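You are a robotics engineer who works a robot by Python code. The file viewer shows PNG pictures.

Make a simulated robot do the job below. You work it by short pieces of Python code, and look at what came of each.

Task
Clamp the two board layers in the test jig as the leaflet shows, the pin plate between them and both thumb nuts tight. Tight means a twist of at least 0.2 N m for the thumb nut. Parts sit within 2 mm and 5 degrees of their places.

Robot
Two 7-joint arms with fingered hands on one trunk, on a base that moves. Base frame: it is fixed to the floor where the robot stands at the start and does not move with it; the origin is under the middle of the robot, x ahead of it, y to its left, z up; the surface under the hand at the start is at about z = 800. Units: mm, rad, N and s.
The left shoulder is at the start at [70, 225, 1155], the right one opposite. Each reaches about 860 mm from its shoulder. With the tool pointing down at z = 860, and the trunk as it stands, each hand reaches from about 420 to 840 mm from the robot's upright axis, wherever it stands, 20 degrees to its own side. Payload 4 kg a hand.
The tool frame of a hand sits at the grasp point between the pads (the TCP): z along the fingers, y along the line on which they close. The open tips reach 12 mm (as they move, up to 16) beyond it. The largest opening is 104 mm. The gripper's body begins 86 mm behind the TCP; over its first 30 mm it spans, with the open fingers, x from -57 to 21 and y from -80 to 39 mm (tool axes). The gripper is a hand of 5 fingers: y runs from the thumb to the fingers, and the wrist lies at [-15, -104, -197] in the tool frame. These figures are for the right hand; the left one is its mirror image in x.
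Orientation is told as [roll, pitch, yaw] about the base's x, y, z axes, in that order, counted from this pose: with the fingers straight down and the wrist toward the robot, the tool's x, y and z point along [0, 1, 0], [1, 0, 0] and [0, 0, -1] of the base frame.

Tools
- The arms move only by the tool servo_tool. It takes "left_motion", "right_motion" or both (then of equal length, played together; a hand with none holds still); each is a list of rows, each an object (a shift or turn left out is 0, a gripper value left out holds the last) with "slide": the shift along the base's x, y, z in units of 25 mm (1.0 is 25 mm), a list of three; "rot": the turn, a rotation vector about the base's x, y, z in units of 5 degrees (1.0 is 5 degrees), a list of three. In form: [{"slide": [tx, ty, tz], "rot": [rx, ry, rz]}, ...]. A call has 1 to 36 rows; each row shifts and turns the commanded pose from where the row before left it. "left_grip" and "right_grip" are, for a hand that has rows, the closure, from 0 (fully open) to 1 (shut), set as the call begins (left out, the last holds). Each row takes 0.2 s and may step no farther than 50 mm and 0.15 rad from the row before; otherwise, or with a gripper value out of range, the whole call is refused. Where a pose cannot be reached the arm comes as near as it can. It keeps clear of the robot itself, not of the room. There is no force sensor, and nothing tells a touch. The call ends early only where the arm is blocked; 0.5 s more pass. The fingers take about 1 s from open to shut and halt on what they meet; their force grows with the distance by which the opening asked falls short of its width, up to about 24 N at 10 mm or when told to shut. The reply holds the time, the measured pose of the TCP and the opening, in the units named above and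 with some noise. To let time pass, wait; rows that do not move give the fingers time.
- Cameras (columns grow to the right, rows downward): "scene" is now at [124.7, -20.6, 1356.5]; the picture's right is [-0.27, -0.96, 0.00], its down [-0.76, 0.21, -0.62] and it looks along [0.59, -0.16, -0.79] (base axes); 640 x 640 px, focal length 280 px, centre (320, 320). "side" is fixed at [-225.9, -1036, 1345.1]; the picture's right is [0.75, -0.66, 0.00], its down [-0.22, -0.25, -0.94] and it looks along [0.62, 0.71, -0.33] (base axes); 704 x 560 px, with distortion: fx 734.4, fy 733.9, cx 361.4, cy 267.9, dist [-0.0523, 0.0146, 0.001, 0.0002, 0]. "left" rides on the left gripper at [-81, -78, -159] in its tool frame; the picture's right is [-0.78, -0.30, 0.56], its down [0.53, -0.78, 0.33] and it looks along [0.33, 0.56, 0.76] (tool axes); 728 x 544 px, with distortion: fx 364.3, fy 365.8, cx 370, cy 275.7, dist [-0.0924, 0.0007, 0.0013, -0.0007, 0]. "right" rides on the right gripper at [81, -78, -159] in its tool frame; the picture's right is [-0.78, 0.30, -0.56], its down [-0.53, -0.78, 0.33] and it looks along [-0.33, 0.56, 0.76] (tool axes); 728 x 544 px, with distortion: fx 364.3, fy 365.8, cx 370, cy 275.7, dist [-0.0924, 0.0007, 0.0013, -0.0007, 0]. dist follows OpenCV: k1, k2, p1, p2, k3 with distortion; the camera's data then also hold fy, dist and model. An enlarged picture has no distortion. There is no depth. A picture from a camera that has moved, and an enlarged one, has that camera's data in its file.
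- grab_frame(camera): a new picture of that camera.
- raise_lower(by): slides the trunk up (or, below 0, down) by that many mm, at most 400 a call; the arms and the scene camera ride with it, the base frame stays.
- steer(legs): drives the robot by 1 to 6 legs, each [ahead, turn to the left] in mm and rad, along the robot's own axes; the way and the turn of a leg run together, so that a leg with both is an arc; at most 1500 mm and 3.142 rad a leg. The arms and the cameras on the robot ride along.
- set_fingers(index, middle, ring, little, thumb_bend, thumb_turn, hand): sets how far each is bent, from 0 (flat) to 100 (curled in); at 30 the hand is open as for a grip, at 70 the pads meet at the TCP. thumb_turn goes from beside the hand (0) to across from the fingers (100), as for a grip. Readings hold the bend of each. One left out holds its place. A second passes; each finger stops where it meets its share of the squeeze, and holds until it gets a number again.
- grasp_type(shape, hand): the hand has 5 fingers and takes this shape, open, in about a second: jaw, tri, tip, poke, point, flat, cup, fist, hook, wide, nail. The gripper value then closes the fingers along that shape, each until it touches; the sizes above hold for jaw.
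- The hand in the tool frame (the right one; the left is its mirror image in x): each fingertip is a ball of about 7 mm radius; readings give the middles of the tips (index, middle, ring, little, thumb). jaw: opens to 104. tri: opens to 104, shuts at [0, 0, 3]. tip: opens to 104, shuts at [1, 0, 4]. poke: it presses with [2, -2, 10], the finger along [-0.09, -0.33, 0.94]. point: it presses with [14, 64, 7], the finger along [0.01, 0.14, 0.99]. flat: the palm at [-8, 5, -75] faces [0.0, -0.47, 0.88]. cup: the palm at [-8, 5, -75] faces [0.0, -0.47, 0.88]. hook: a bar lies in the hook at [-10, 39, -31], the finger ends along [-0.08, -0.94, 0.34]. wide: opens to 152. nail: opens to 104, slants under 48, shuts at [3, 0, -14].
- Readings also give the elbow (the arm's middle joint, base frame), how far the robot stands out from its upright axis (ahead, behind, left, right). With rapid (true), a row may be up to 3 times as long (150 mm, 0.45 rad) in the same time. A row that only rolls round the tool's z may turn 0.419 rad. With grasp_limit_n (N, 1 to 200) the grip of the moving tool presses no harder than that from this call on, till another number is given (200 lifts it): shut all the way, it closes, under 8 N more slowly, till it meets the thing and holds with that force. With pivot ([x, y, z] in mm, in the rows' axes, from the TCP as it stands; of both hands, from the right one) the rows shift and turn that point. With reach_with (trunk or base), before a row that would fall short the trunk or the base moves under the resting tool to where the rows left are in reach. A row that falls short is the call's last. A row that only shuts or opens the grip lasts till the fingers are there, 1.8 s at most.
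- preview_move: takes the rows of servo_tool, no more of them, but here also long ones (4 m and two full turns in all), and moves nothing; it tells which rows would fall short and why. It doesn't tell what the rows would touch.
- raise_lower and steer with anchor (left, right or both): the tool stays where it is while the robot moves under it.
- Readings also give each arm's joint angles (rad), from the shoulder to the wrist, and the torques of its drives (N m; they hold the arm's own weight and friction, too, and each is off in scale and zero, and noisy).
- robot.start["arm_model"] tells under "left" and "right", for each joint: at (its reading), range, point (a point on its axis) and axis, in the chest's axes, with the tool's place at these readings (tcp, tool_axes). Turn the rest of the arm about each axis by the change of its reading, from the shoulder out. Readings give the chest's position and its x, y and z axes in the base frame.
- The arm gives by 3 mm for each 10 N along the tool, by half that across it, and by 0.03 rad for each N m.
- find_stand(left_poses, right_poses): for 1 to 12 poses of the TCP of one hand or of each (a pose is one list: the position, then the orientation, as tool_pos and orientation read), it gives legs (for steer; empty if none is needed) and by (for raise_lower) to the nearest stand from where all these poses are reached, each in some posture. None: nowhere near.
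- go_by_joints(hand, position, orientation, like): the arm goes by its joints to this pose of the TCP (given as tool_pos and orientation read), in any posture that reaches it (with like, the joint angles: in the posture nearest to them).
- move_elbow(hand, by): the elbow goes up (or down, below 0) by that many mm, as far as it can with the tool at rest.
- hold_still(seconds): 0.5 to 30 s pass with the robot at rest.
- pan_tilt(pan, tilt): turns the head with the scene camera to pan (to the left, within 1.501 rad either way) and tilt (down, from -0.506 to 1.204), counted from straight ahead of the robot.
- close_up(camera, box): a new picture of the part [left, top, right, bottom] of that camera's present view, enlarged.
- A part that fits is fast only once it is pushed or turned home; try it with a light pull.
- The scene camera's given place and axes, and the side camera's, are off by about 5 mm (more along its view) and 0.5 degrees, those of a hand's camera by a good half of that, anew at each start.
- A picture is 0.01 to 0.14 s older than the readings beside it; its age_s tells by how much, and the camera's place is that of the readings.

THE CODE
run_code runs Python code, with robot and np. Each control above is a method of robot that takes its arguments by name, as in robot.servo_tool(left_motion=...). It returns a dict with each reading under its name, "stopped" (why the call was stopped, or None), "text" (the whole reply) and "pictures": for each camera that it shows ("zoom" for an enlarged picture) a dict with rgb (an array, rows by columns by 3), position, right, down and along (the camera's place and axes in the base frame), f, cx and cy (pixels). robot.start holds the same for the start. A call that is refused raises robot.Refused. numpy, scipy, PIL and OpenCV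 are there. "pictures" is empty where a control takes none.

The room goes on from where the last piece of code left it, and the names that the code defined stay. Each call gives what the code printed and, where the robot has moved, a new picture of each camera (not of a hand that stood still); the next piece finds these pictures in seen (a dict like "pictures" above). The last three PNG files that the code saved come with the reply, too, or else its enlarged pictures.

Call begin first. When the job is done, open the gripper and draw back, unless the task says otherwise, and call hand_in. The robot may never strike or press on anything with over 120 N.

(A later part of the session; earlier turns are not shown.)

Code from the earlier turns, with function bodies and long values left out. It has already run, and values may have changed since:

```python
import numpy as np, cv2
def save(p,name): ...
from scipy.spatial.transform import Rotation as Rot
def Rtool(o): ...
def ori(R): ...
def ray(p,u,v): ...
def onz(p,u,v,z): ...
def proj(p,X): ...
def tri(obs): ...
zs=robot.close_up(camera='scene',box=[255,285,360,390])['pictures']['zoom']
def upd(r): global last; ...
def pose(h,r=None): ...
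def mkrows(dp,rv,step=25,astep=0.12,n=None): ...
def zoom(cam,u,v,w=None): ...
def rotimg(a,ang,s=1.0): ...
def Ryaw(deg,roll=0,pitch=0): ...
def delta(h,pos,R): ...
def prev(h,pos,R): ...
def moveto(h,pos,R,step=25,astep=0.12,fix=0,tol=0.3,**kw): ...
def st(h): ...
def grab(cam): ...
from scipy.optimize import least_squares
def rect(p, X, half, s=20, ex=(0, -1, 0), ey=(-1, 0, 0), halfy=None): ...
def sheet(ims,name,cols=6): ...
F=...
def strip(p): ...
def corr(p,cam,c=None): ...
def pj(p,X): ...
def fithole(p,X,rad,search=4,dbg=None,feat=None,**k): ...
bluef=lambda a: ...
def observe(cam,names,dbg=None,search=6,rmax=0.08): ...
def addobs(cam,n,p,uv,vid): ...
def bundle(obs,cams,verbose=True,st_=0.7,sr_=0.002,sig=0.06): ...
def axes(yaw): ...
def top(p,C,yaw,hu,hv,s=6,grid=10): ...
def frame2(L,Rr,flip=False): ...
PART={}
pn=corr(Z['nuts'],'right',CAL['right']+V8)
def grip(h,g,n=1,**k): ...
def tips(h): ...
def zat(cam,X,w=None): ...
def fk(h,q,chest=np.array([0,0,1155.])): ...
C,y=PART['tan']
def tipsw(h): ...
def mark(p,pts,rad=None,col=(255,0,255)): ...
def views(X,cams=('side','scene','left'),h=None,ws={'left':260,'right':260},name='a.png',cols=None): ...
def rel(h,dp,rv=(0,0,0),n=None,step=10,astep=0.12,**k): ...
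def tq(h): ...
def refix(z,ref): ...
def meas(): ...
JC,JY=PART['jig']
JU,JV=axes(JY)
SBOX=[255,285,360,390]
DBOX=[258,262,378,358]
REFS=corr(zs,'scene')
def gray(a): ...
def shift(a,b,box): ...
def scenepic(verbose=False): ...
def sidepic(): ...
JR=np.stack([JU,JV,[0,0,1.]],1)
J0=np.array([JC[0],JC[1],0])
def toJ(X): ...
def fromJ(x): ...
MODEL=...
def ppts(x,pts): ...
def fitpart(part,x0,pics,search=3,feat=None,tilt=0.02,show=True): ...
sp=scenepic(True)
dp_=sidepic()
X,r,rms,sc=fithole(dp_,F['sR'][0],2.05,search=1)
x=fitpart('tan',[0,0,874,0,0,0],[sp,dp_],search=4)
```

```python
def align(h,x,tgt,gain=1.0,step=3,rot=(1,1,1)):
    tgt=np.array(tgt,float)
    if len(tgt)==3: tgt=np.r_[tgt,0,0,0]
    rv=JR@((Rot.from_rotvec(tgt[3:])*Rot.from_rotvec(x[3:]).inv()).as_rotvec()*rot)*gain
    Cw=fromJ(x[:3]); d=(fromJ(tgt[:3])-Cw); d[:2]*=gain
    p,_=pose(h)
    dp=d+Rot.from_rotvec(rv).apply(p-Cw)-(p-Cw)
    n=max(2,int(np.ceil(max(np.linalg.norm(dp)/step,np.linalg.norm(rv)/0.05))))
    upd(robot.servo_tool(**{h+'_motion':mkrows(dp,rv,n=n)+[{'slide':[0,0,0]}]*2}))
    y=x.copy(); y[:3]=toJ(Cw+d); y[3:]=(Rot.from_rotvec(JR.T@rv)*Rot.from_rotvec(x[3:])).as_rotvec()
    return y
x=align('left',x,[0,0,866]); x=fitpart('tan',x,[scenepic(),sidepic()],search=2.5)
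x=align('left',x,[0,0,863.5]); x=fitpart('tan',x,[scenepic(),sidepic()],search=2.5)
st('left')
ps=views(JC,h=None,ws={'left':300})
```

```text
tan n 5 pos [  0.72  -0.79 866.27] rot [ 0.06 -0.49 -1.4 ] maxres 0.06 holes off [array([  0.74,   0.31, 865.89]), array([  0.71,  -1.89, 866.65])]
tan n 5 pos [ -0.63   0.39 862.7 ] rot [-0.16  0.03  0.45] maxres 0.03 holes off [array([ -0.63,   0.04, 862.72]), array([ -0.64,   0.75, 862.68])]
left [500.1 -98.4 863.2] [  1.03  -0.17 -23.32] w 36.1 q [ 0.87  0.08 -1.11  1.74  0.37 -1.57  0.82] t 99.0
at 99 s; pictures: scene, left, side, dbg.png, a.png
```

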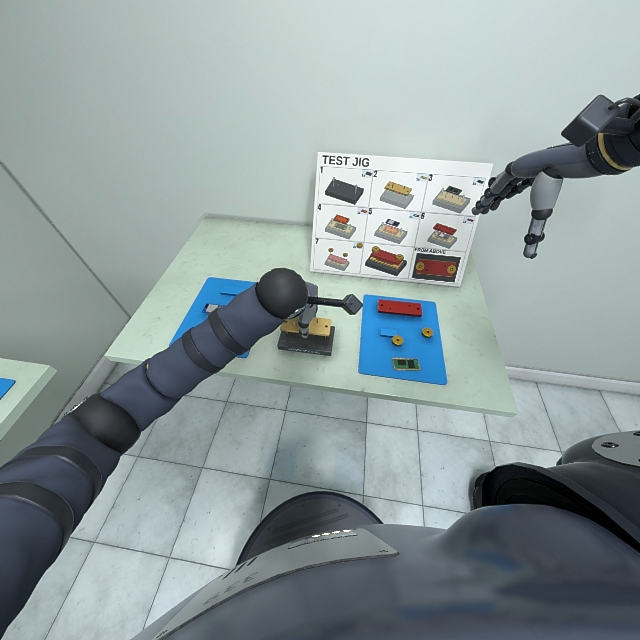

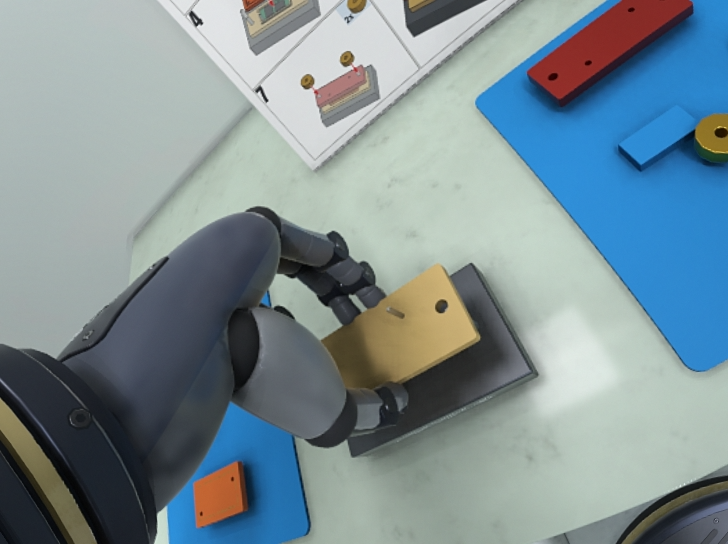

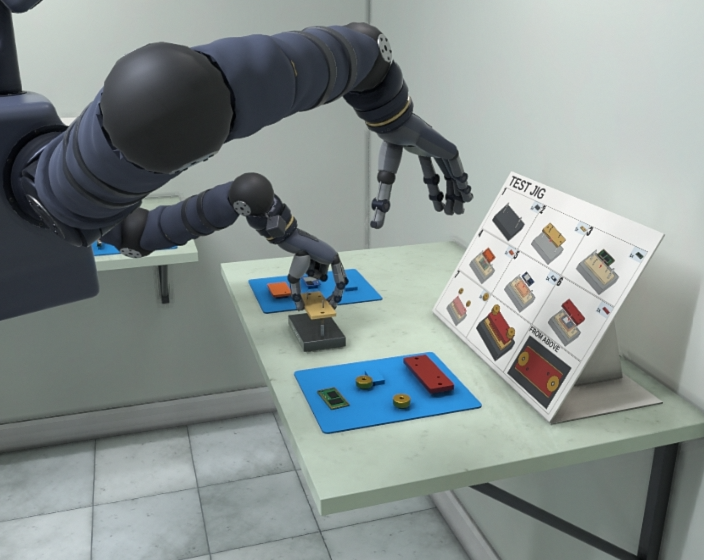

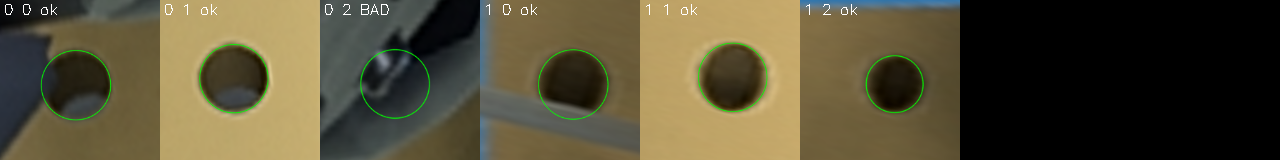

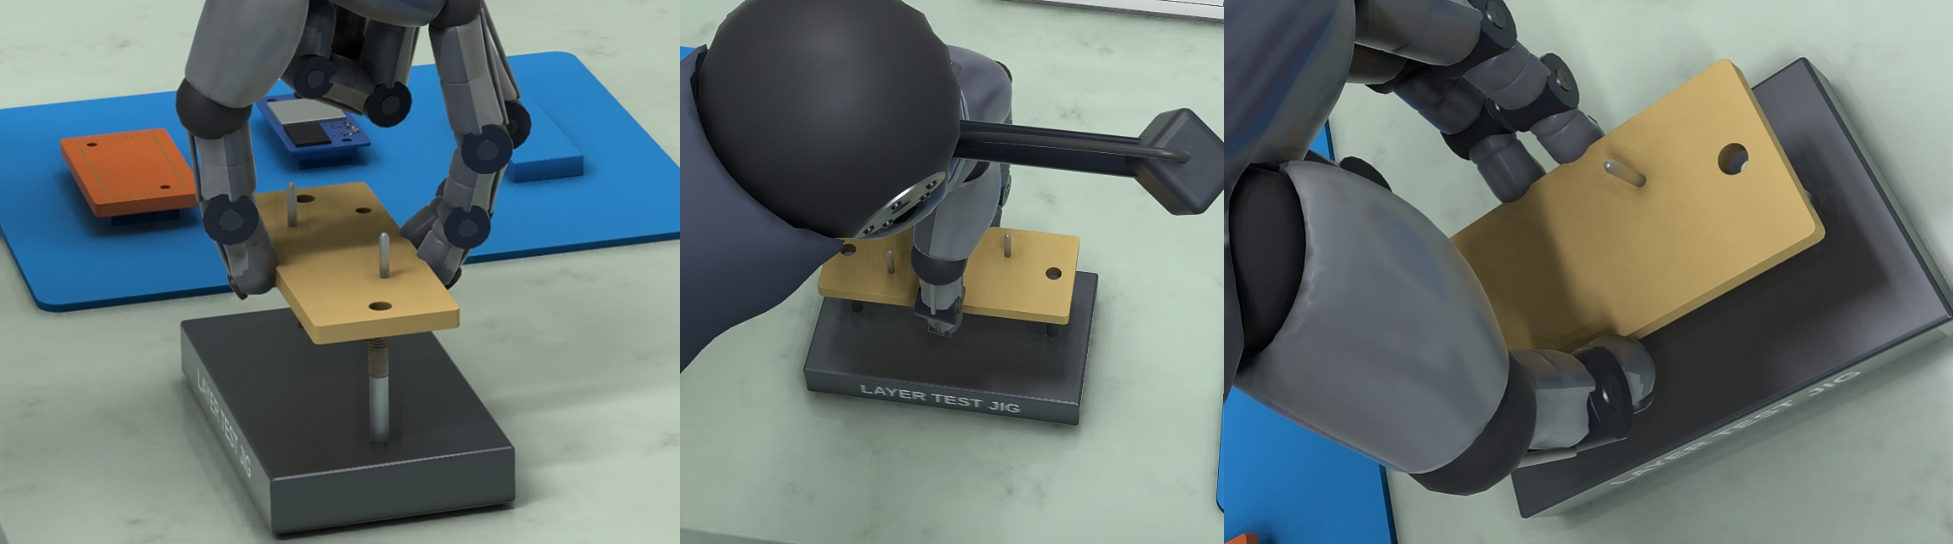

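```python
x=align('left',x,[0,0,858.7],gain=0.5,step=1.5); x=fitpart('tan',x,[scenepic(),sidepic()],search=2.5)
st('left'); tips('left'); print(tq('left'))
ps=views(JC,h=None,ws={'left':300})
```

```text
tan n 2 pos [ -1.07   3.54 853.97] rot [-0.08 -0.01  3.45] maxres 0.00 holes off [array([ -0.99,   0.83, 853.97]), array([ -1.15,   6.25, 853.98])]
left [500.9 -98.6 859.8] [  1.03  -0.11 -23.49] w 35.8 q [ 0.87  0.08 -1.12  1.74  0.36 -1.56  0.82] t 100.2
   w 35.8 tips [[-9.3, 23.1, 4.2], [8.7, 22.9, 3.9], [25.8, -4.5, -66.3], [37.0, -5.6, -71.0], [-1.1, -31.1, 2.7]] bend [57.0, 58.0, 100.0, 100.0, 55.0, 100.0]
[14.38 -5.01  5.38  3.32 -0.85  0.62  0.1 ]
at 100 s; pictures: scene, left, side, dbg.png, a.png
```

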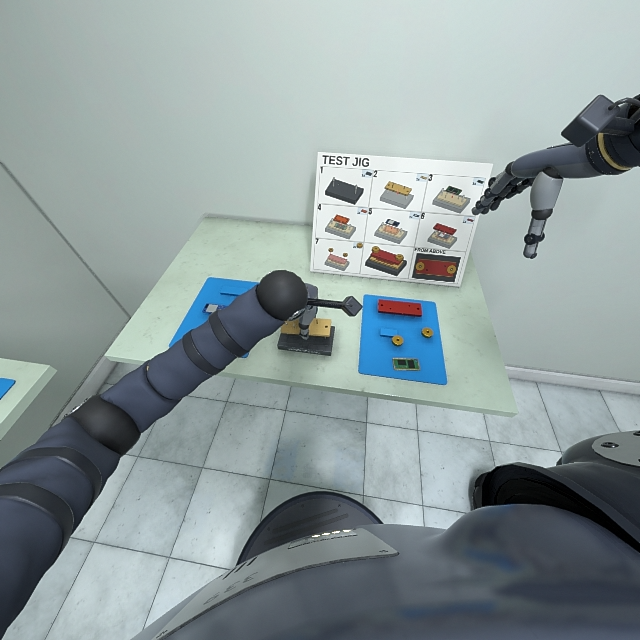

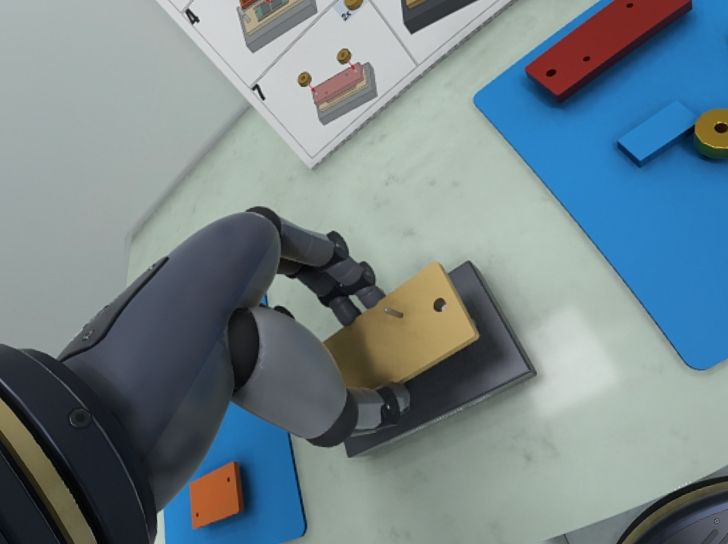

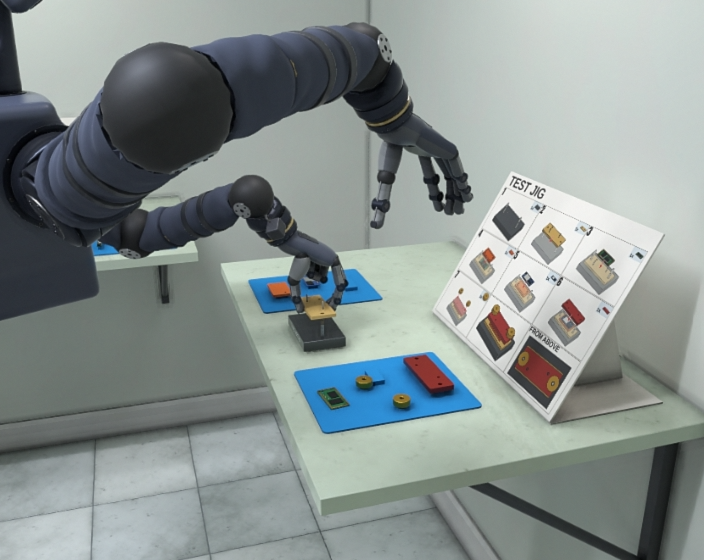

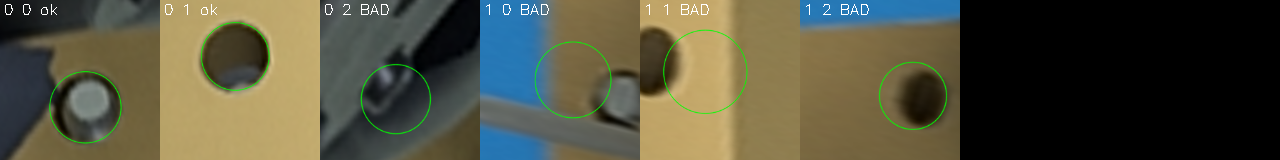

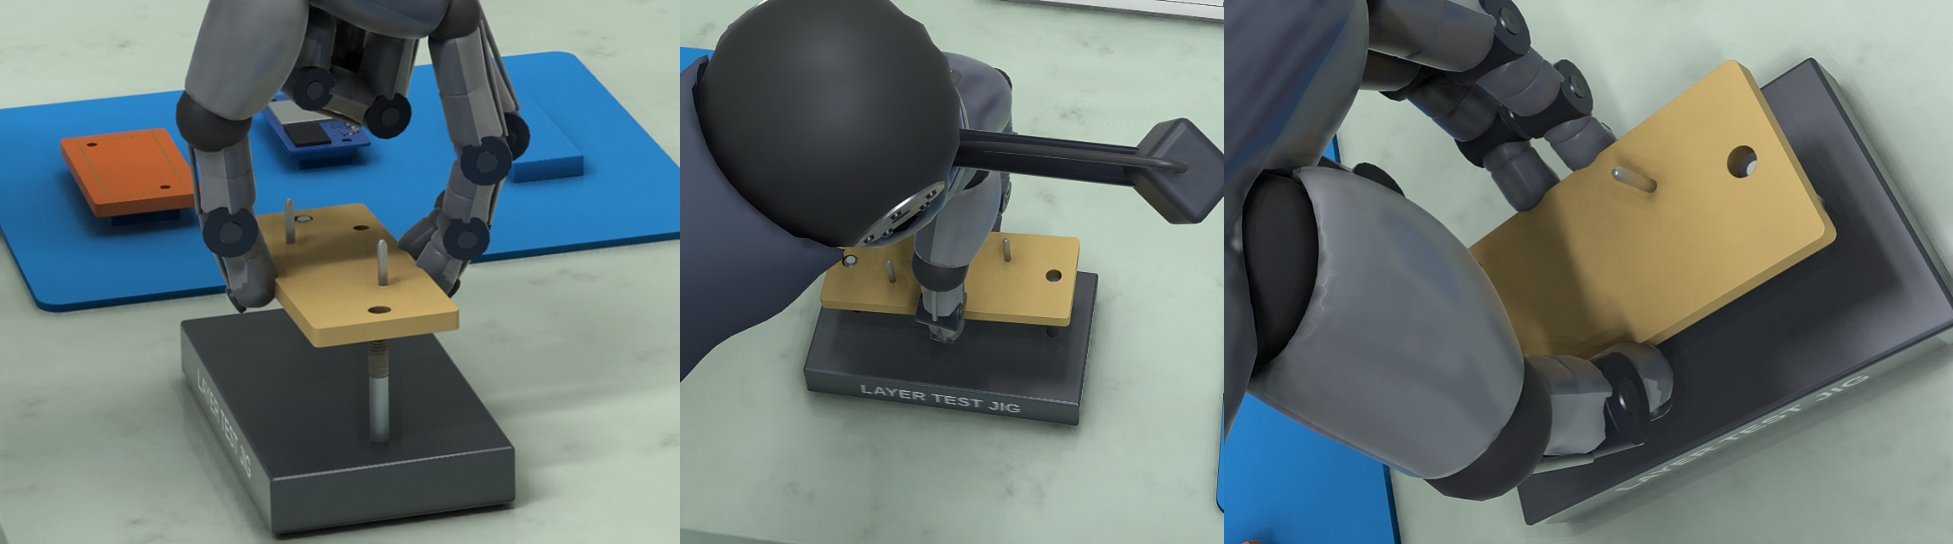

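```python
x=fitpart('tan',[0,0,859,0,np.radians(-3.5),0],[scenepic(),sidepic()],search=2.5,tilt=0.1)
p=zat('left',fromJ([45,0,858])); save(p,'a.png')
```

```text
tan n 3 pos [ -0.5   -0.05 858.63] rot [ 0.   -3.74  0.63] maxres 0.01 holes off [array([ -0.4 ,  -0.54, 855.7 ]), array([ -0.59,   0.45, 861.57])]
at 100 s; pictures: dbg.png, a.png
```

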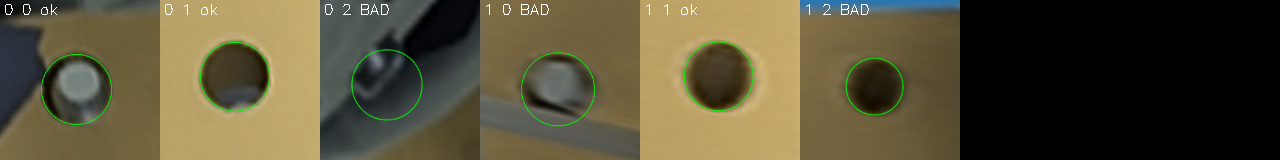

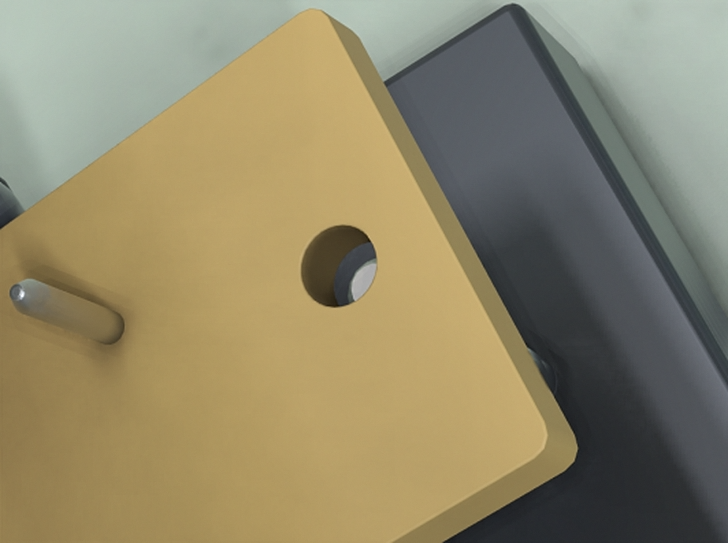

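```python
x=align('left',x,np.r_[0.1,0,858.6,0,np.radians(-3.0),0],step=1); x=fitpart('tan',x,[scenepic(),sidepic()],search=2.5,tilt=0.1)
p=zat('left',fromJ([45,0,858])); save(p,'a.png'); st('left')
```

```text
tan n 2 pos [  0.73  -2.71 861.44] rot [ 0.01 -2.24 -0.94] maxres 0.00 holes off [array([  0.77,  -1.97, 859.68]), array([  0.69,  -3.45, 863.2 ])]
left [ 500.  -100.5  859.2] [  1.83   0.17 -24.12] w 35.7 q [ 0.87  0.08 -1.12  1.73  0.36 -1.56  0.81] t 101.1
at 101 s; pictures: scene, side, dbg.png, a.png
```

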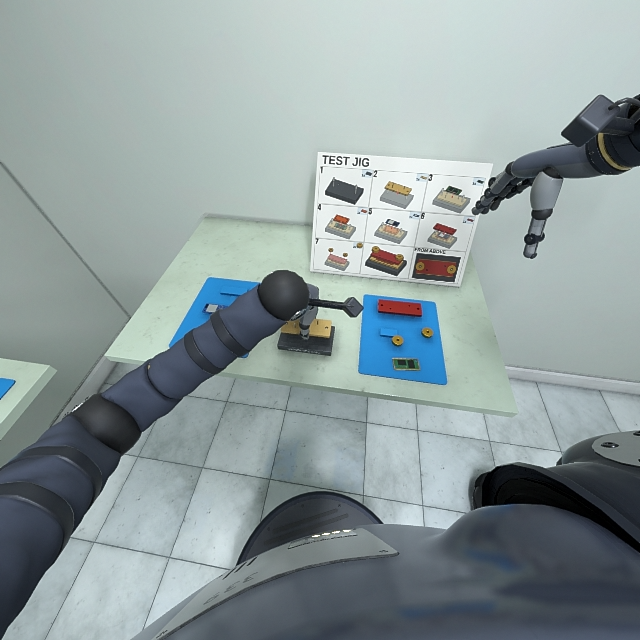

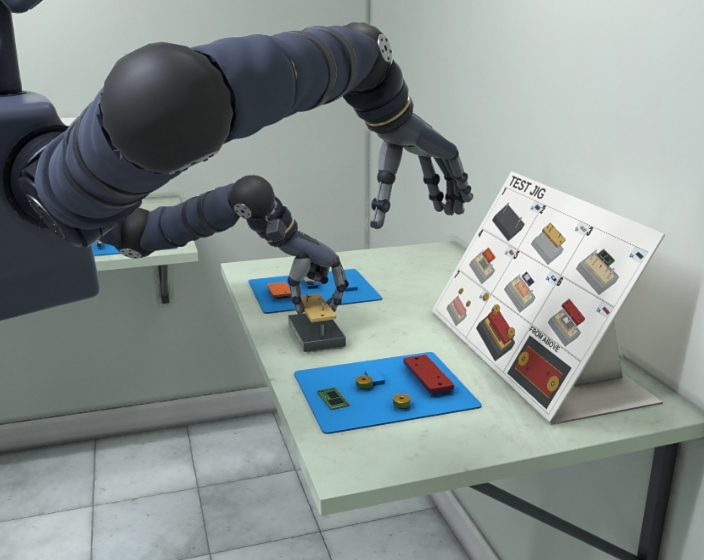

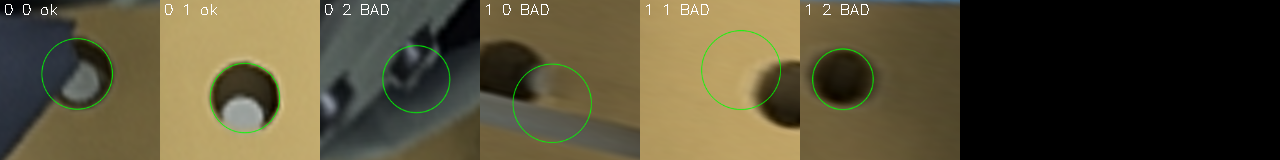

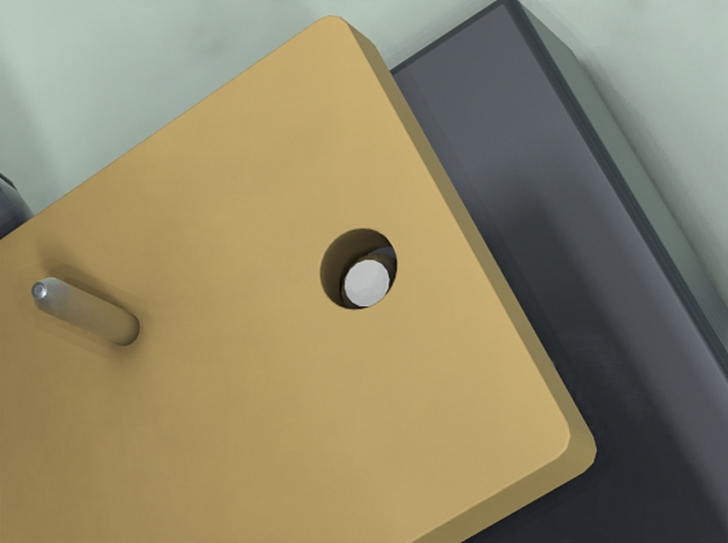

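```python
DIM={'tan':(54,22,6),'red':(54,20,8),'orange':(33,19,5),'blue':(29,15,1.4),'green':(29,15,1.2)}
def hsvmask(a,part):
    h=cv2.cvtColor(a,cv2.COLOR_RGB2HSV).astype(int);H,S_,V=h[...,0],h[...,1],h[...,2]
    if part=='tan': return (H>=13)&(H<=30)&(S_>70)&(V>40)
    if part=='red': return ((H<=6)|(H>=170))&(S_>110)&(V>30)
    if part=='orange': return (H>=4)&(H<=14)&(S_>120)&(V>40)
    if part=='blue': return (H>=105)&(H<=122)&(S_>90)&(V>25)
    if part=='green': return (H>=15)&(H<=85)&(S_>60)&(V>25)
    if part=='nut': return (H>=14)&(H<=70)&(S_>90)&(V>25)
def edgemodel(part,holes=True):
    a,b,t=DIM[part];E=[]  # point, tangent, outward normal, kind
    for s in(-1,1):
        for u in np.arange(-a+3,a-2.9,2.0): 
            E.append(((u,s*b,0),(1,0,0),(0,s,0),0))
            if t>3:E.append(((u,s*b,-t),(1,0,0),(0,s,0),1))
        for v in np.arange(-b+3,b-2.9,1.5): 
            E.append(((s*a,v,0),(0,1,0),(s,0,0),0))
            if t>3:E.append(((s*a,v,-t),(0,1,0),(s,0,0),1))
    if holes:
        for pt,rad in MODEL[part]:
            for an in np.arange(0,2*np.pi,2*np.pi/14):
                c_,s_=np.cos(an),np.sin(an); E.append(((pt[0]+rad*c_,pt[1]+rad*s_,0),(-s_,c_,0),(-c_,-s_,0),2))
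    return [np.array([e[i] for e in E],float) for i in range(4)]
def pjn(p,X):
    Q=X-p['position'];w=Q@p['along']
    return np.stack([p['cx']+p['f']*(Q@p['right'])/w,p['cy']+p.get('fy',p['f'])*(Q@p['down'])/w],1),w
def edgefit(part,x0,pics,ranges=(3,2,1.2,0.7,0.5),holes=True,show='dbg.png',E=None,tilt=0.2,quiet=False,crop=None):
    Pm,Tm,Nm,K=E or edgemodel(part,holes); x=np.array(x0,float);x0=x.copy()
    pre=[(cv2.GaussianBlur(p['rgb'].astype(np.float32),(0,0),0.8),hsvmask(p['rgb'],part).astype(np.float32)) for p in pics]
    for rg in ranges:
        meas=[]
        Rw=JR@Rot.from_rotvec(x[3:6]).as_matrix()
        for p,(f,m) in zip(pics,pre):
            X=ppts(x,Pm);uv,w=pjn(p,X);t=pjn(p,X+Tm@Rw.T*0.1)[0]-uv;t/=np.linalg.norm(t,axis=1)[:,None]
            n=np.stack([-t[:,1],t[:,0]],1)
            face=np.einsum('ij,ij->i',Nm@Rw.T,p['position']-X)/np.linalg.norm(p['position']-X,axis=1)
            o=np.where((K==1)[:,None],pjn(p,X-Rw[:,2]*0.1)[0],pjn(p,X+Nm@Rw.T*0.1)[0])-uv
            n*=np.sign(np.einsum('ij,ij->i',n,o))[:,None]
            vis=(K!=1)|(face>0.05)
            sc=np.mean(p['f']/w); ks=np.arange(-rg*sc-1,rg*sc+1.01,0.5)
            U=(uv[:,0:1]+ks*n[:,0:1]-.5).astype(np.float32);V=(uv[:,1:2]+ks*n[:,1:2]-.5).astype(np.float32)
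            pr=cv2.remap(f,U,V,cv2.INTER_LINEAR); g=np.linalg.norm(np.gradient(pr,axis=1),axis=2)*2
            ins=cv2.remap(m,(U-2.5*n[:,0:1]).astype(np.float32),(V-2.5*n[:,1:2]).astype(np.float32),cv2.INTER_LINEAR)
            out=cv2.remap(m,(U+3*n[:,0:1]).astype(np.float32),(V+3*n[:,1:2]).astype(np.float32),cv2.INTER_LINEAR)
            pk=np.zeros_like(g);pk[:,1:-1]=(g[:,1:-1]>=g[:,:-2])&(g[:,1:-1]>=g[:,2:])
            inner=(K==0)&(face>0.05)&(DIM[part][2]>3)
            s=pk*(g>4)*np.sqrt(g)*(ins>0.6)*np.exp(-(ks/(rg*sc))**2)*np.where(inner[:,None],out>0.5,1)
            k=s.argmax(1);ok=vis&(s.max(1)>0)&(uv[:,0]>3)&(uv[:,1]>3)&(uv[:,0]<f.shape[1]-3)&(uv[:,1]<f.shape[0]-3)
            i=np.where(ok)[0];k=k[i];den=g[i,k-1]-2*g[i,k]+g[i,k+1];sub=np.where(den<-1e-6,0.5*(g[i,k-1]-g[i,k+1])/np.minimum(den,-1e-6),0)
            meas.append((p,i,uv[i]+((ks[k]+sub*0.5))[:,None]*n[i],n[i],sc))
        def res(y):
            r=[np.einsum('ij,ij->i',pjn(p,ppts(y,Pm[i]))[0]-q,n)/sc for p,i,q,n,sc in meas]
            return np.concatenate(r+[(y[3:5]-x0[3:5])/tilt*0.3,(y[:3]-x0[:3])*0.01])
        s=least_squares(res,x,loss='cauchy',f_scale=max(0.12,rg/5),x_scale=[1,1,1,.02,.02,.02]);x=s.x
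    r=s.fun[:-5]
    if not quiet:
        hs=[toJ(ppts(x,[pt])[0])-pt for pt,_ in MODEL.get(part,[])[:2]]
        print(part,'n',[len(m[1]) for m in meas],'inl %.2f'%np.mean(np.abs(r)<0.25),'pos',x[:3],'rot',np.degrees(x[3:6]),'holes',*hs)
    if show:
        ims=[]
        for p,i,q,n,sc in meas:
            uv,_=pjn(p,ppts(x,Pm)); c0=uv.mean(0); hw=max(np.abs(uv-c0).max()*1.25,40) if crop is None else crop*sc; z=300/hw
            M=np.array([[z,0,300-z*(c0[0]-.5)],[0,z,225-z*(c0[1]-.5)]]);im=cv2.warpAffine(p['rgb'],M,(600,450),flags=cv2.INTER_CUBIC)
            for j,a in enumerate(uv):
                if j in i or K[j]!=1: cv2.circle(im,tuple(np.round((M@np.r_[a-.5,1])*8).astype(int)),9,(0,255,0) if j in i else (255,0,255),-1,cv2.LINE_AA,3)
            ims.append(im)
        save(np.hstack(ims),show)
    return x
x=edgefit('tan',[0,0,858.5,0,0,0],[scenepic(),sidepic()])
```

```text
tan n [158, 199] inl 0.95 pos [  0.51  -0.3  858.32] rot [-0.12 -0.04  0.77] holes [  0.52  -0.91 858.29] [  0.51   0.3  858.35]
at 101 s; pictures: dbg.png
```

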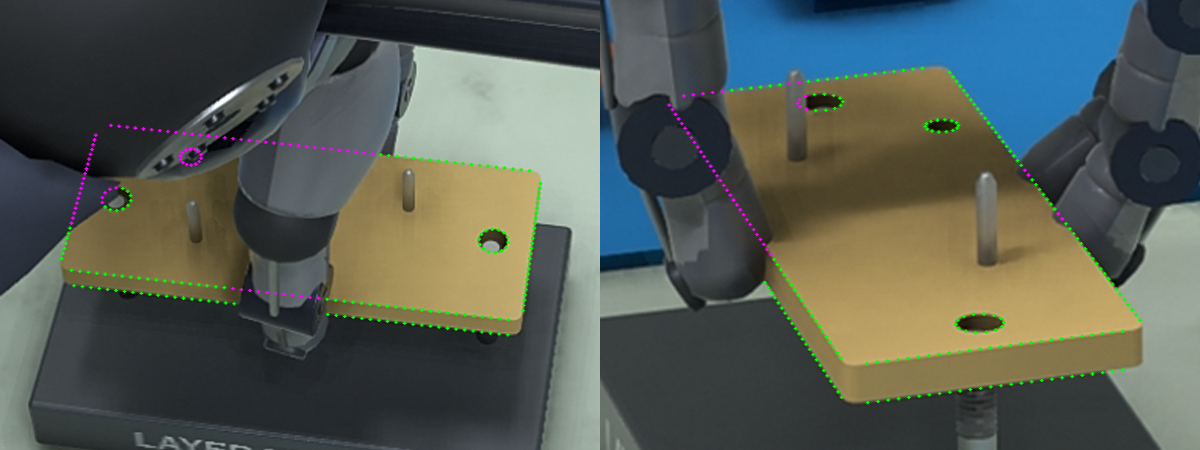

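```python
for k in range(5):
    rel('left',(0,0,-5),step=2.5); x[2]-=5
    x=edgefit('tan',x,[scenepic(),sidepic()]); print('   ',pose('left')[0],tq('left'))
    if np.abs(np.degrees(x[3:5])).max()>2.5: break
ps=views(JC-[0,0,20],h=None,ws={'left':300})
```

```text
tan n [153, 190] inl 0.94 pos [  0.7   -0.22 854.26] rot [-0.06 -0.72  0.61] holes [  0.71  -0.7  853.7 ] [  0.7    0.26 854.83]
    [ 499.4 -101.2  855.3] [14.48 -4.21  5.44  3.74 -0.78  0.67  0.12]
tan n [134, 187] inl 0.68 pos [ -0.47  -0.27 849.45] rot [ 1.2  -1.25  0.26] holes [ -0.45  -0.47 848.47] [ -0.48  -0.07 850.43]
    [498.8 -98.9 849.2] [14.64 -4.15  5.65  3.68 -0.9   0.64  0.12]
tan n [140, 190] inl 0.97 pos [  0.38   0.17 843.19] rot [-0.09 -0.74  0.26] holes [  0.38  -0.04 842.61] [  0.38   0.37 843.77]
    [499.6 -99.  843.7] [14.64 -4.24  6.05  4.15 -0.72  0.69  0.04]
tan n [137, 193] inl 0.97 pos [  0.75   0.   839.22] rot [-0.   -0.47  0.32] holes [  0.76  -0.25 838.86] [  0.75   0.25 839.59]
    [499.7 -99.4 839.7] [14.27 -4.4   5.49  3.73 -0.8   0.73  0.13]
scene shift [-0.19  1.09] 0.7964622
tan n [136, 189] inl 0.86 pos [  0.72  -0.63 833.44] rot [0.33 0.63 0.64] holes [  0.72  -1.13 833.94] [  0.71  -0.13 832.95]
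    [ 499.4 -100.7  834.2] [14.99 -5.29  5.71  3.78 -0.59  0.6   0.04]
at 105 s; pictures: scene, left, side, dbg.png, a.png
```

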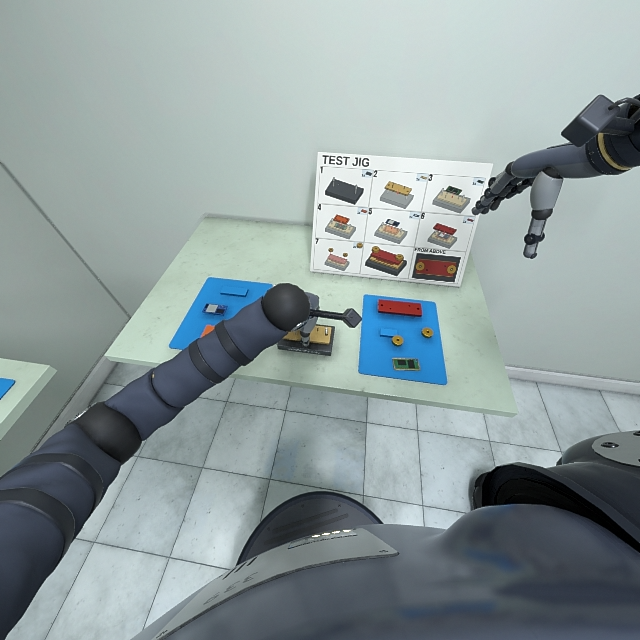

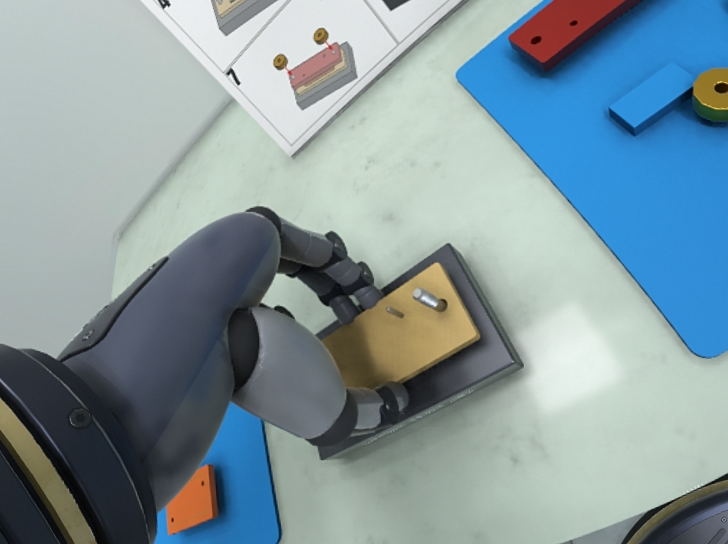

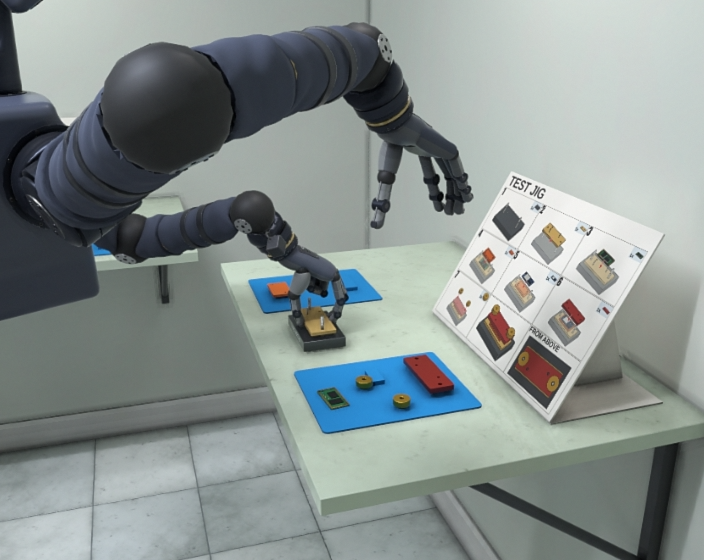

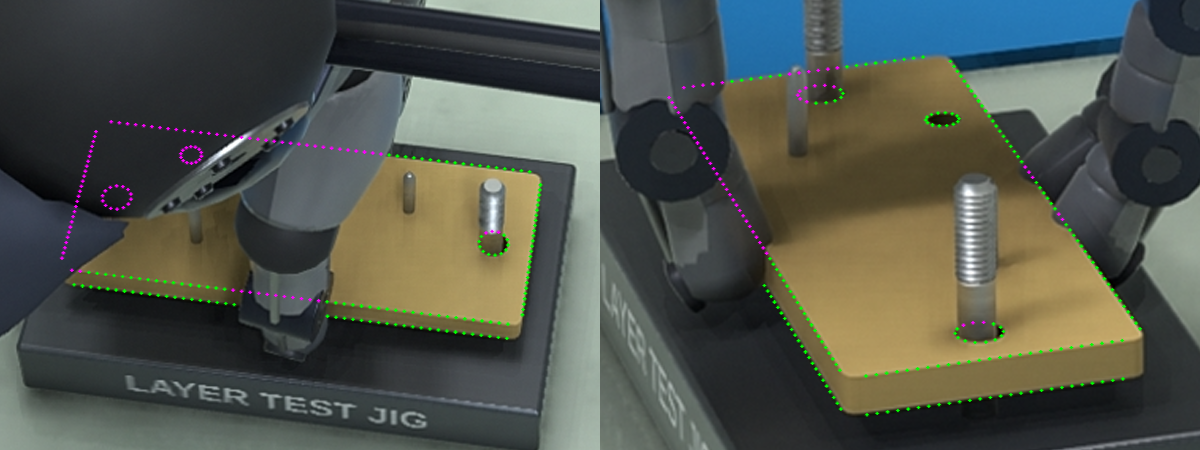

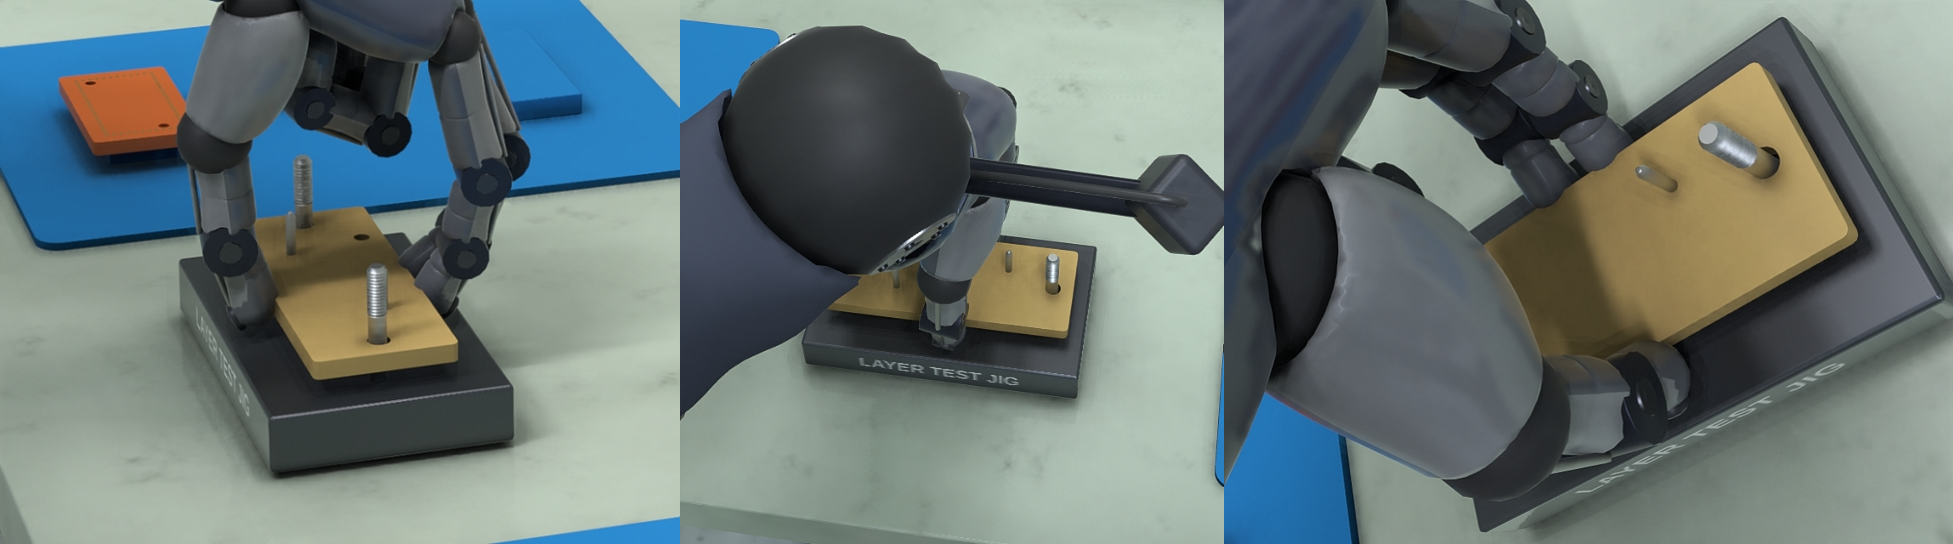

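```python
def scenepic(verbose=False):
    z=robot.close_up(camera='scene',box=SBOX)['pictures']['zoom']
    q=refix(z,REFS); s,sc=shift(zs['rgb'],z['rgb'],(195,378,405,424))
    if verbose or sc<0.6: print('scene shift',s,sc)
    if sc>0.6: q['cx']+=s[0];q['cy']+=s[1]
    return q
rel('left',(0,0,-2),step=2)
grip('left',0.4); 
rel('left',(0,0,60),step=12)
moveto('left',[560,80,960],Ryaw(-24)); st('left')
xt=edgefit('tan',[0,0,826,0,0,0],[scenepic(True),sidepic()])
ps=views(JC-[0,0,20],h=None,ws={'left':200})
```

```text
left [558.6  80.2 961.2] [  0.06  -0.4  -24.12] w 62.8 q [ 0.97  0.46 -0.78  1.89  0.75 -1.6   0.53] t 110.7
scene shift [0.34 0.11] 0.9654839
tan n [236, 262] inl 0.91 pos [  0.38  -0.12 826.34] rot [-0.11  0.02 -0.11] holes [  0.38  -0.03 826.35] [  0.38  -0.21 826.33]
at 111 s; pictures: scene, left, side, dbg.png, a.png
```

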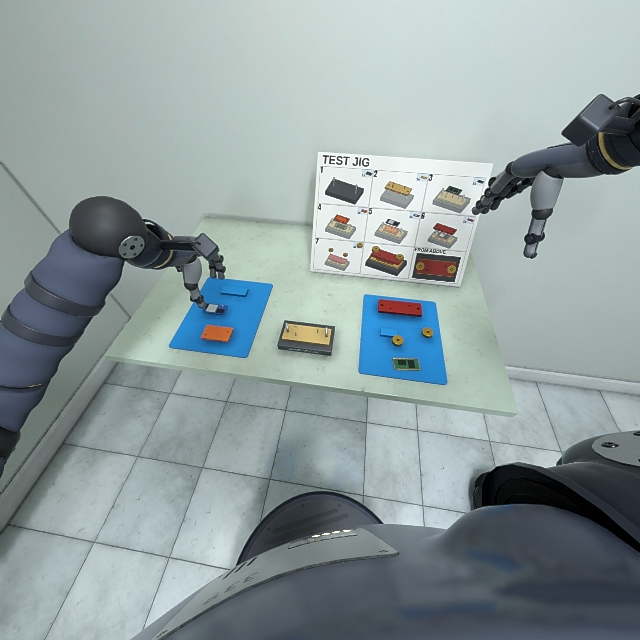

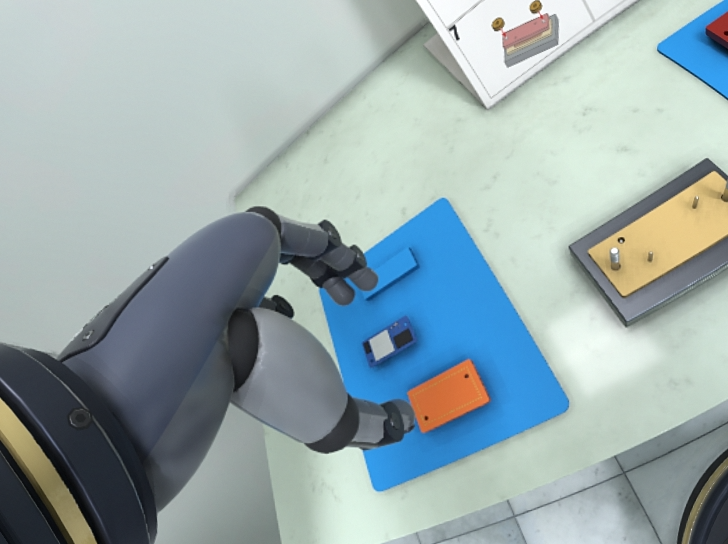

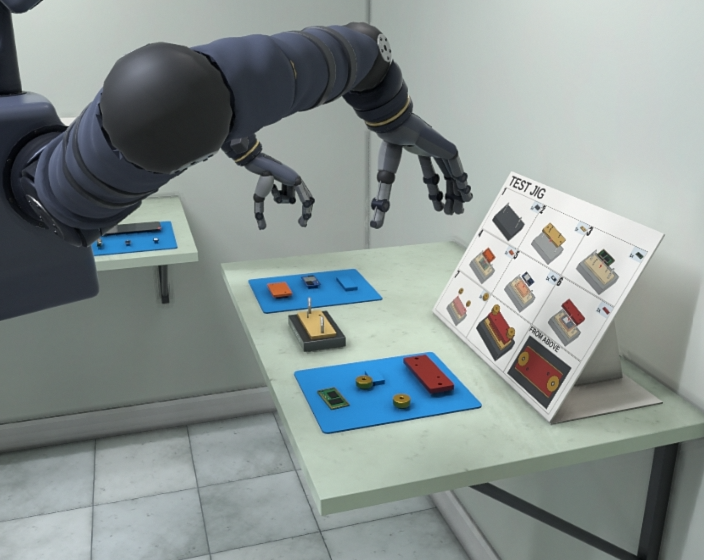

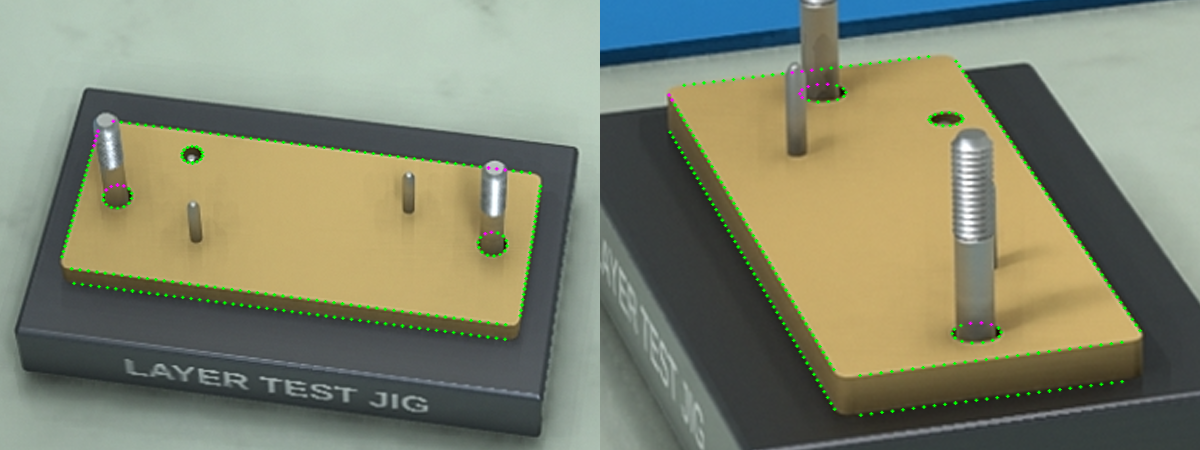

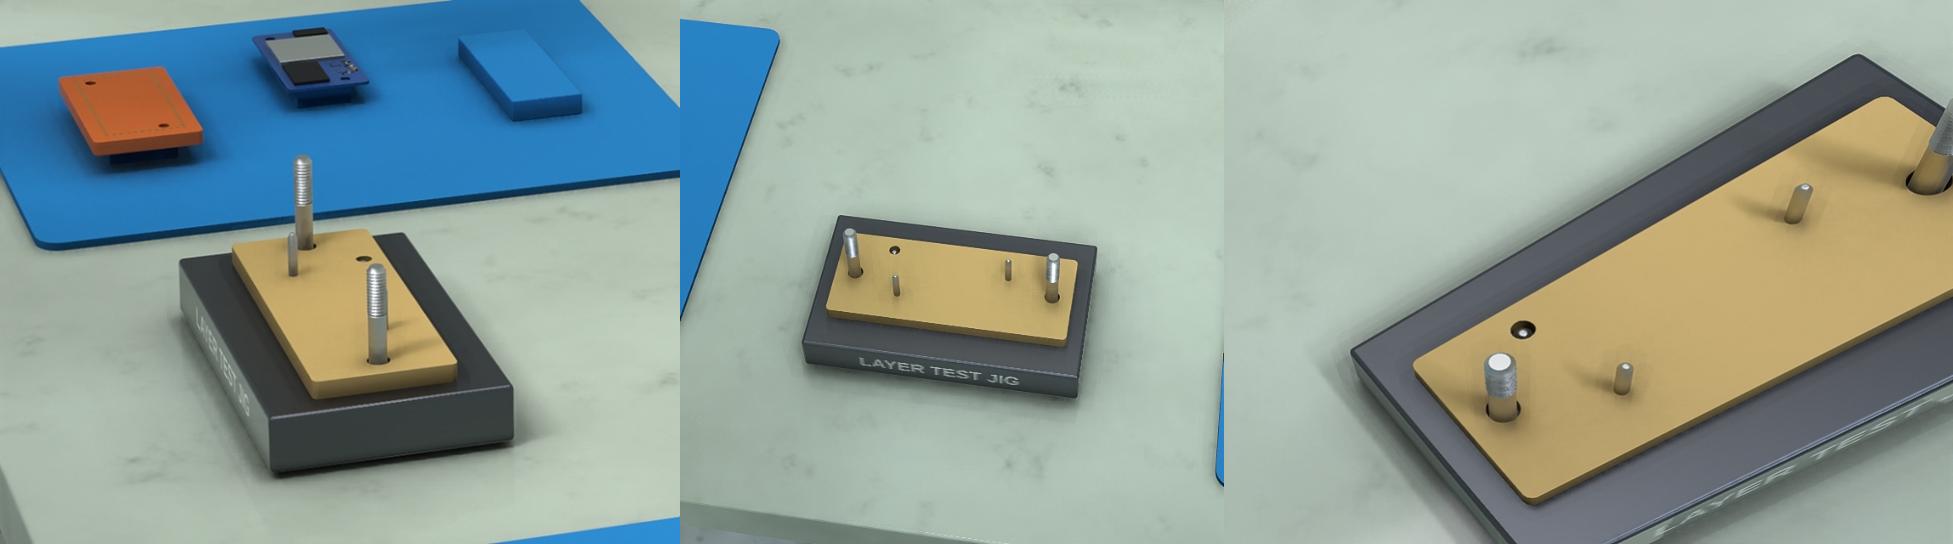

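```python
GC,GY=PART['green']; GY=GY+360
print(GC,GY)
# nut centres
sp=refix(robot.close_up(camera='scene',box=[350,285,455,390])['pictures']['zoom'],REFS)
N1=tri([(pn,166.5,237),(sp,292,333)]);N2=tri([(pn,592,252),(sp,475,284)]);print(N1,N2)
gu,gv=axes(GY-180); d=N1[0]-GC; print('nut1 from board',d@gu,d@gv)
def path(h,wps,astep=0.14,step=40):
    p,R=pose(h); rows=[]; y0=None
    for pos,yaw in wps:
        if y0 is None:
            rv=Rot.from_matrix(Ryaw(yaw)@R.T).as_rotvec()
        else: rv=np.array([0,0,np.radians(yaw-y0)])
        rows+=mkrows(np.array(pos)-p,rv,n=1) if step is None else mkrows(np.array(pos)-p,rv,step,astep); p=np.array(pos,float);y0=yaw
    return rows
wp=[([420,-300,950],0),([380,-300,900],80),([371,-305,860],163),([371,-305,798],163),([371,-305,880],163),([440,-200,900],70),([497,-97,880],-24),([497,-97,822],-24)]
print(robot.preview_move(right_motion=path('right',wp,step=None))['text'])
wp=[([420,-300,950],0),([371,-305,860],-17),([371,-305,798],-17)]
print(robot.preview_move(right_motion=path('right',wp,step=None))['text'])
z=robot.close_up(camera='side',box=[305,355,425,430])
```

```text
[ 374.34 -293.53  804.17] 163.1011301755567
(array([ 431.95, -297.27,  817.5 ]), [0.06, 0.06]) (array([ 434.78, -376.05,  817.  ]), [0.05, 0.05])
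nut1 from board -13.166048939165814 56.211030979208786
every row is in reach
right fingertips at the last pose, as now bent (base frame): [[552.0, -115.0, 819.0], [546.0, -131.0, 818.0], [539.0, -147.0, 822.0], [531.0, -160.0, 841.0], [442.0, -73.0, 821.0]]
right hand would fall short: row 2 (row 2: joint 4 at its end (1 is at the shoulder); short by 35.0 mm and 0.105 rad; another posture of the arm reaches the last pose; with reach_with the robot looks for a place from which the rows are in reach)
right fingertips at the last pose, as now bent (base frame): [[427.0, -316.0, 795.0], [423.0, -333.0, 794.0], [418.0, -349.0, 798.0], [412.0, -363.0, 817.0], [314.0, -288.0, 797.0]]
at 111 s; pictures: scene, side, 461_zoom.png, 464_zoom.png
```

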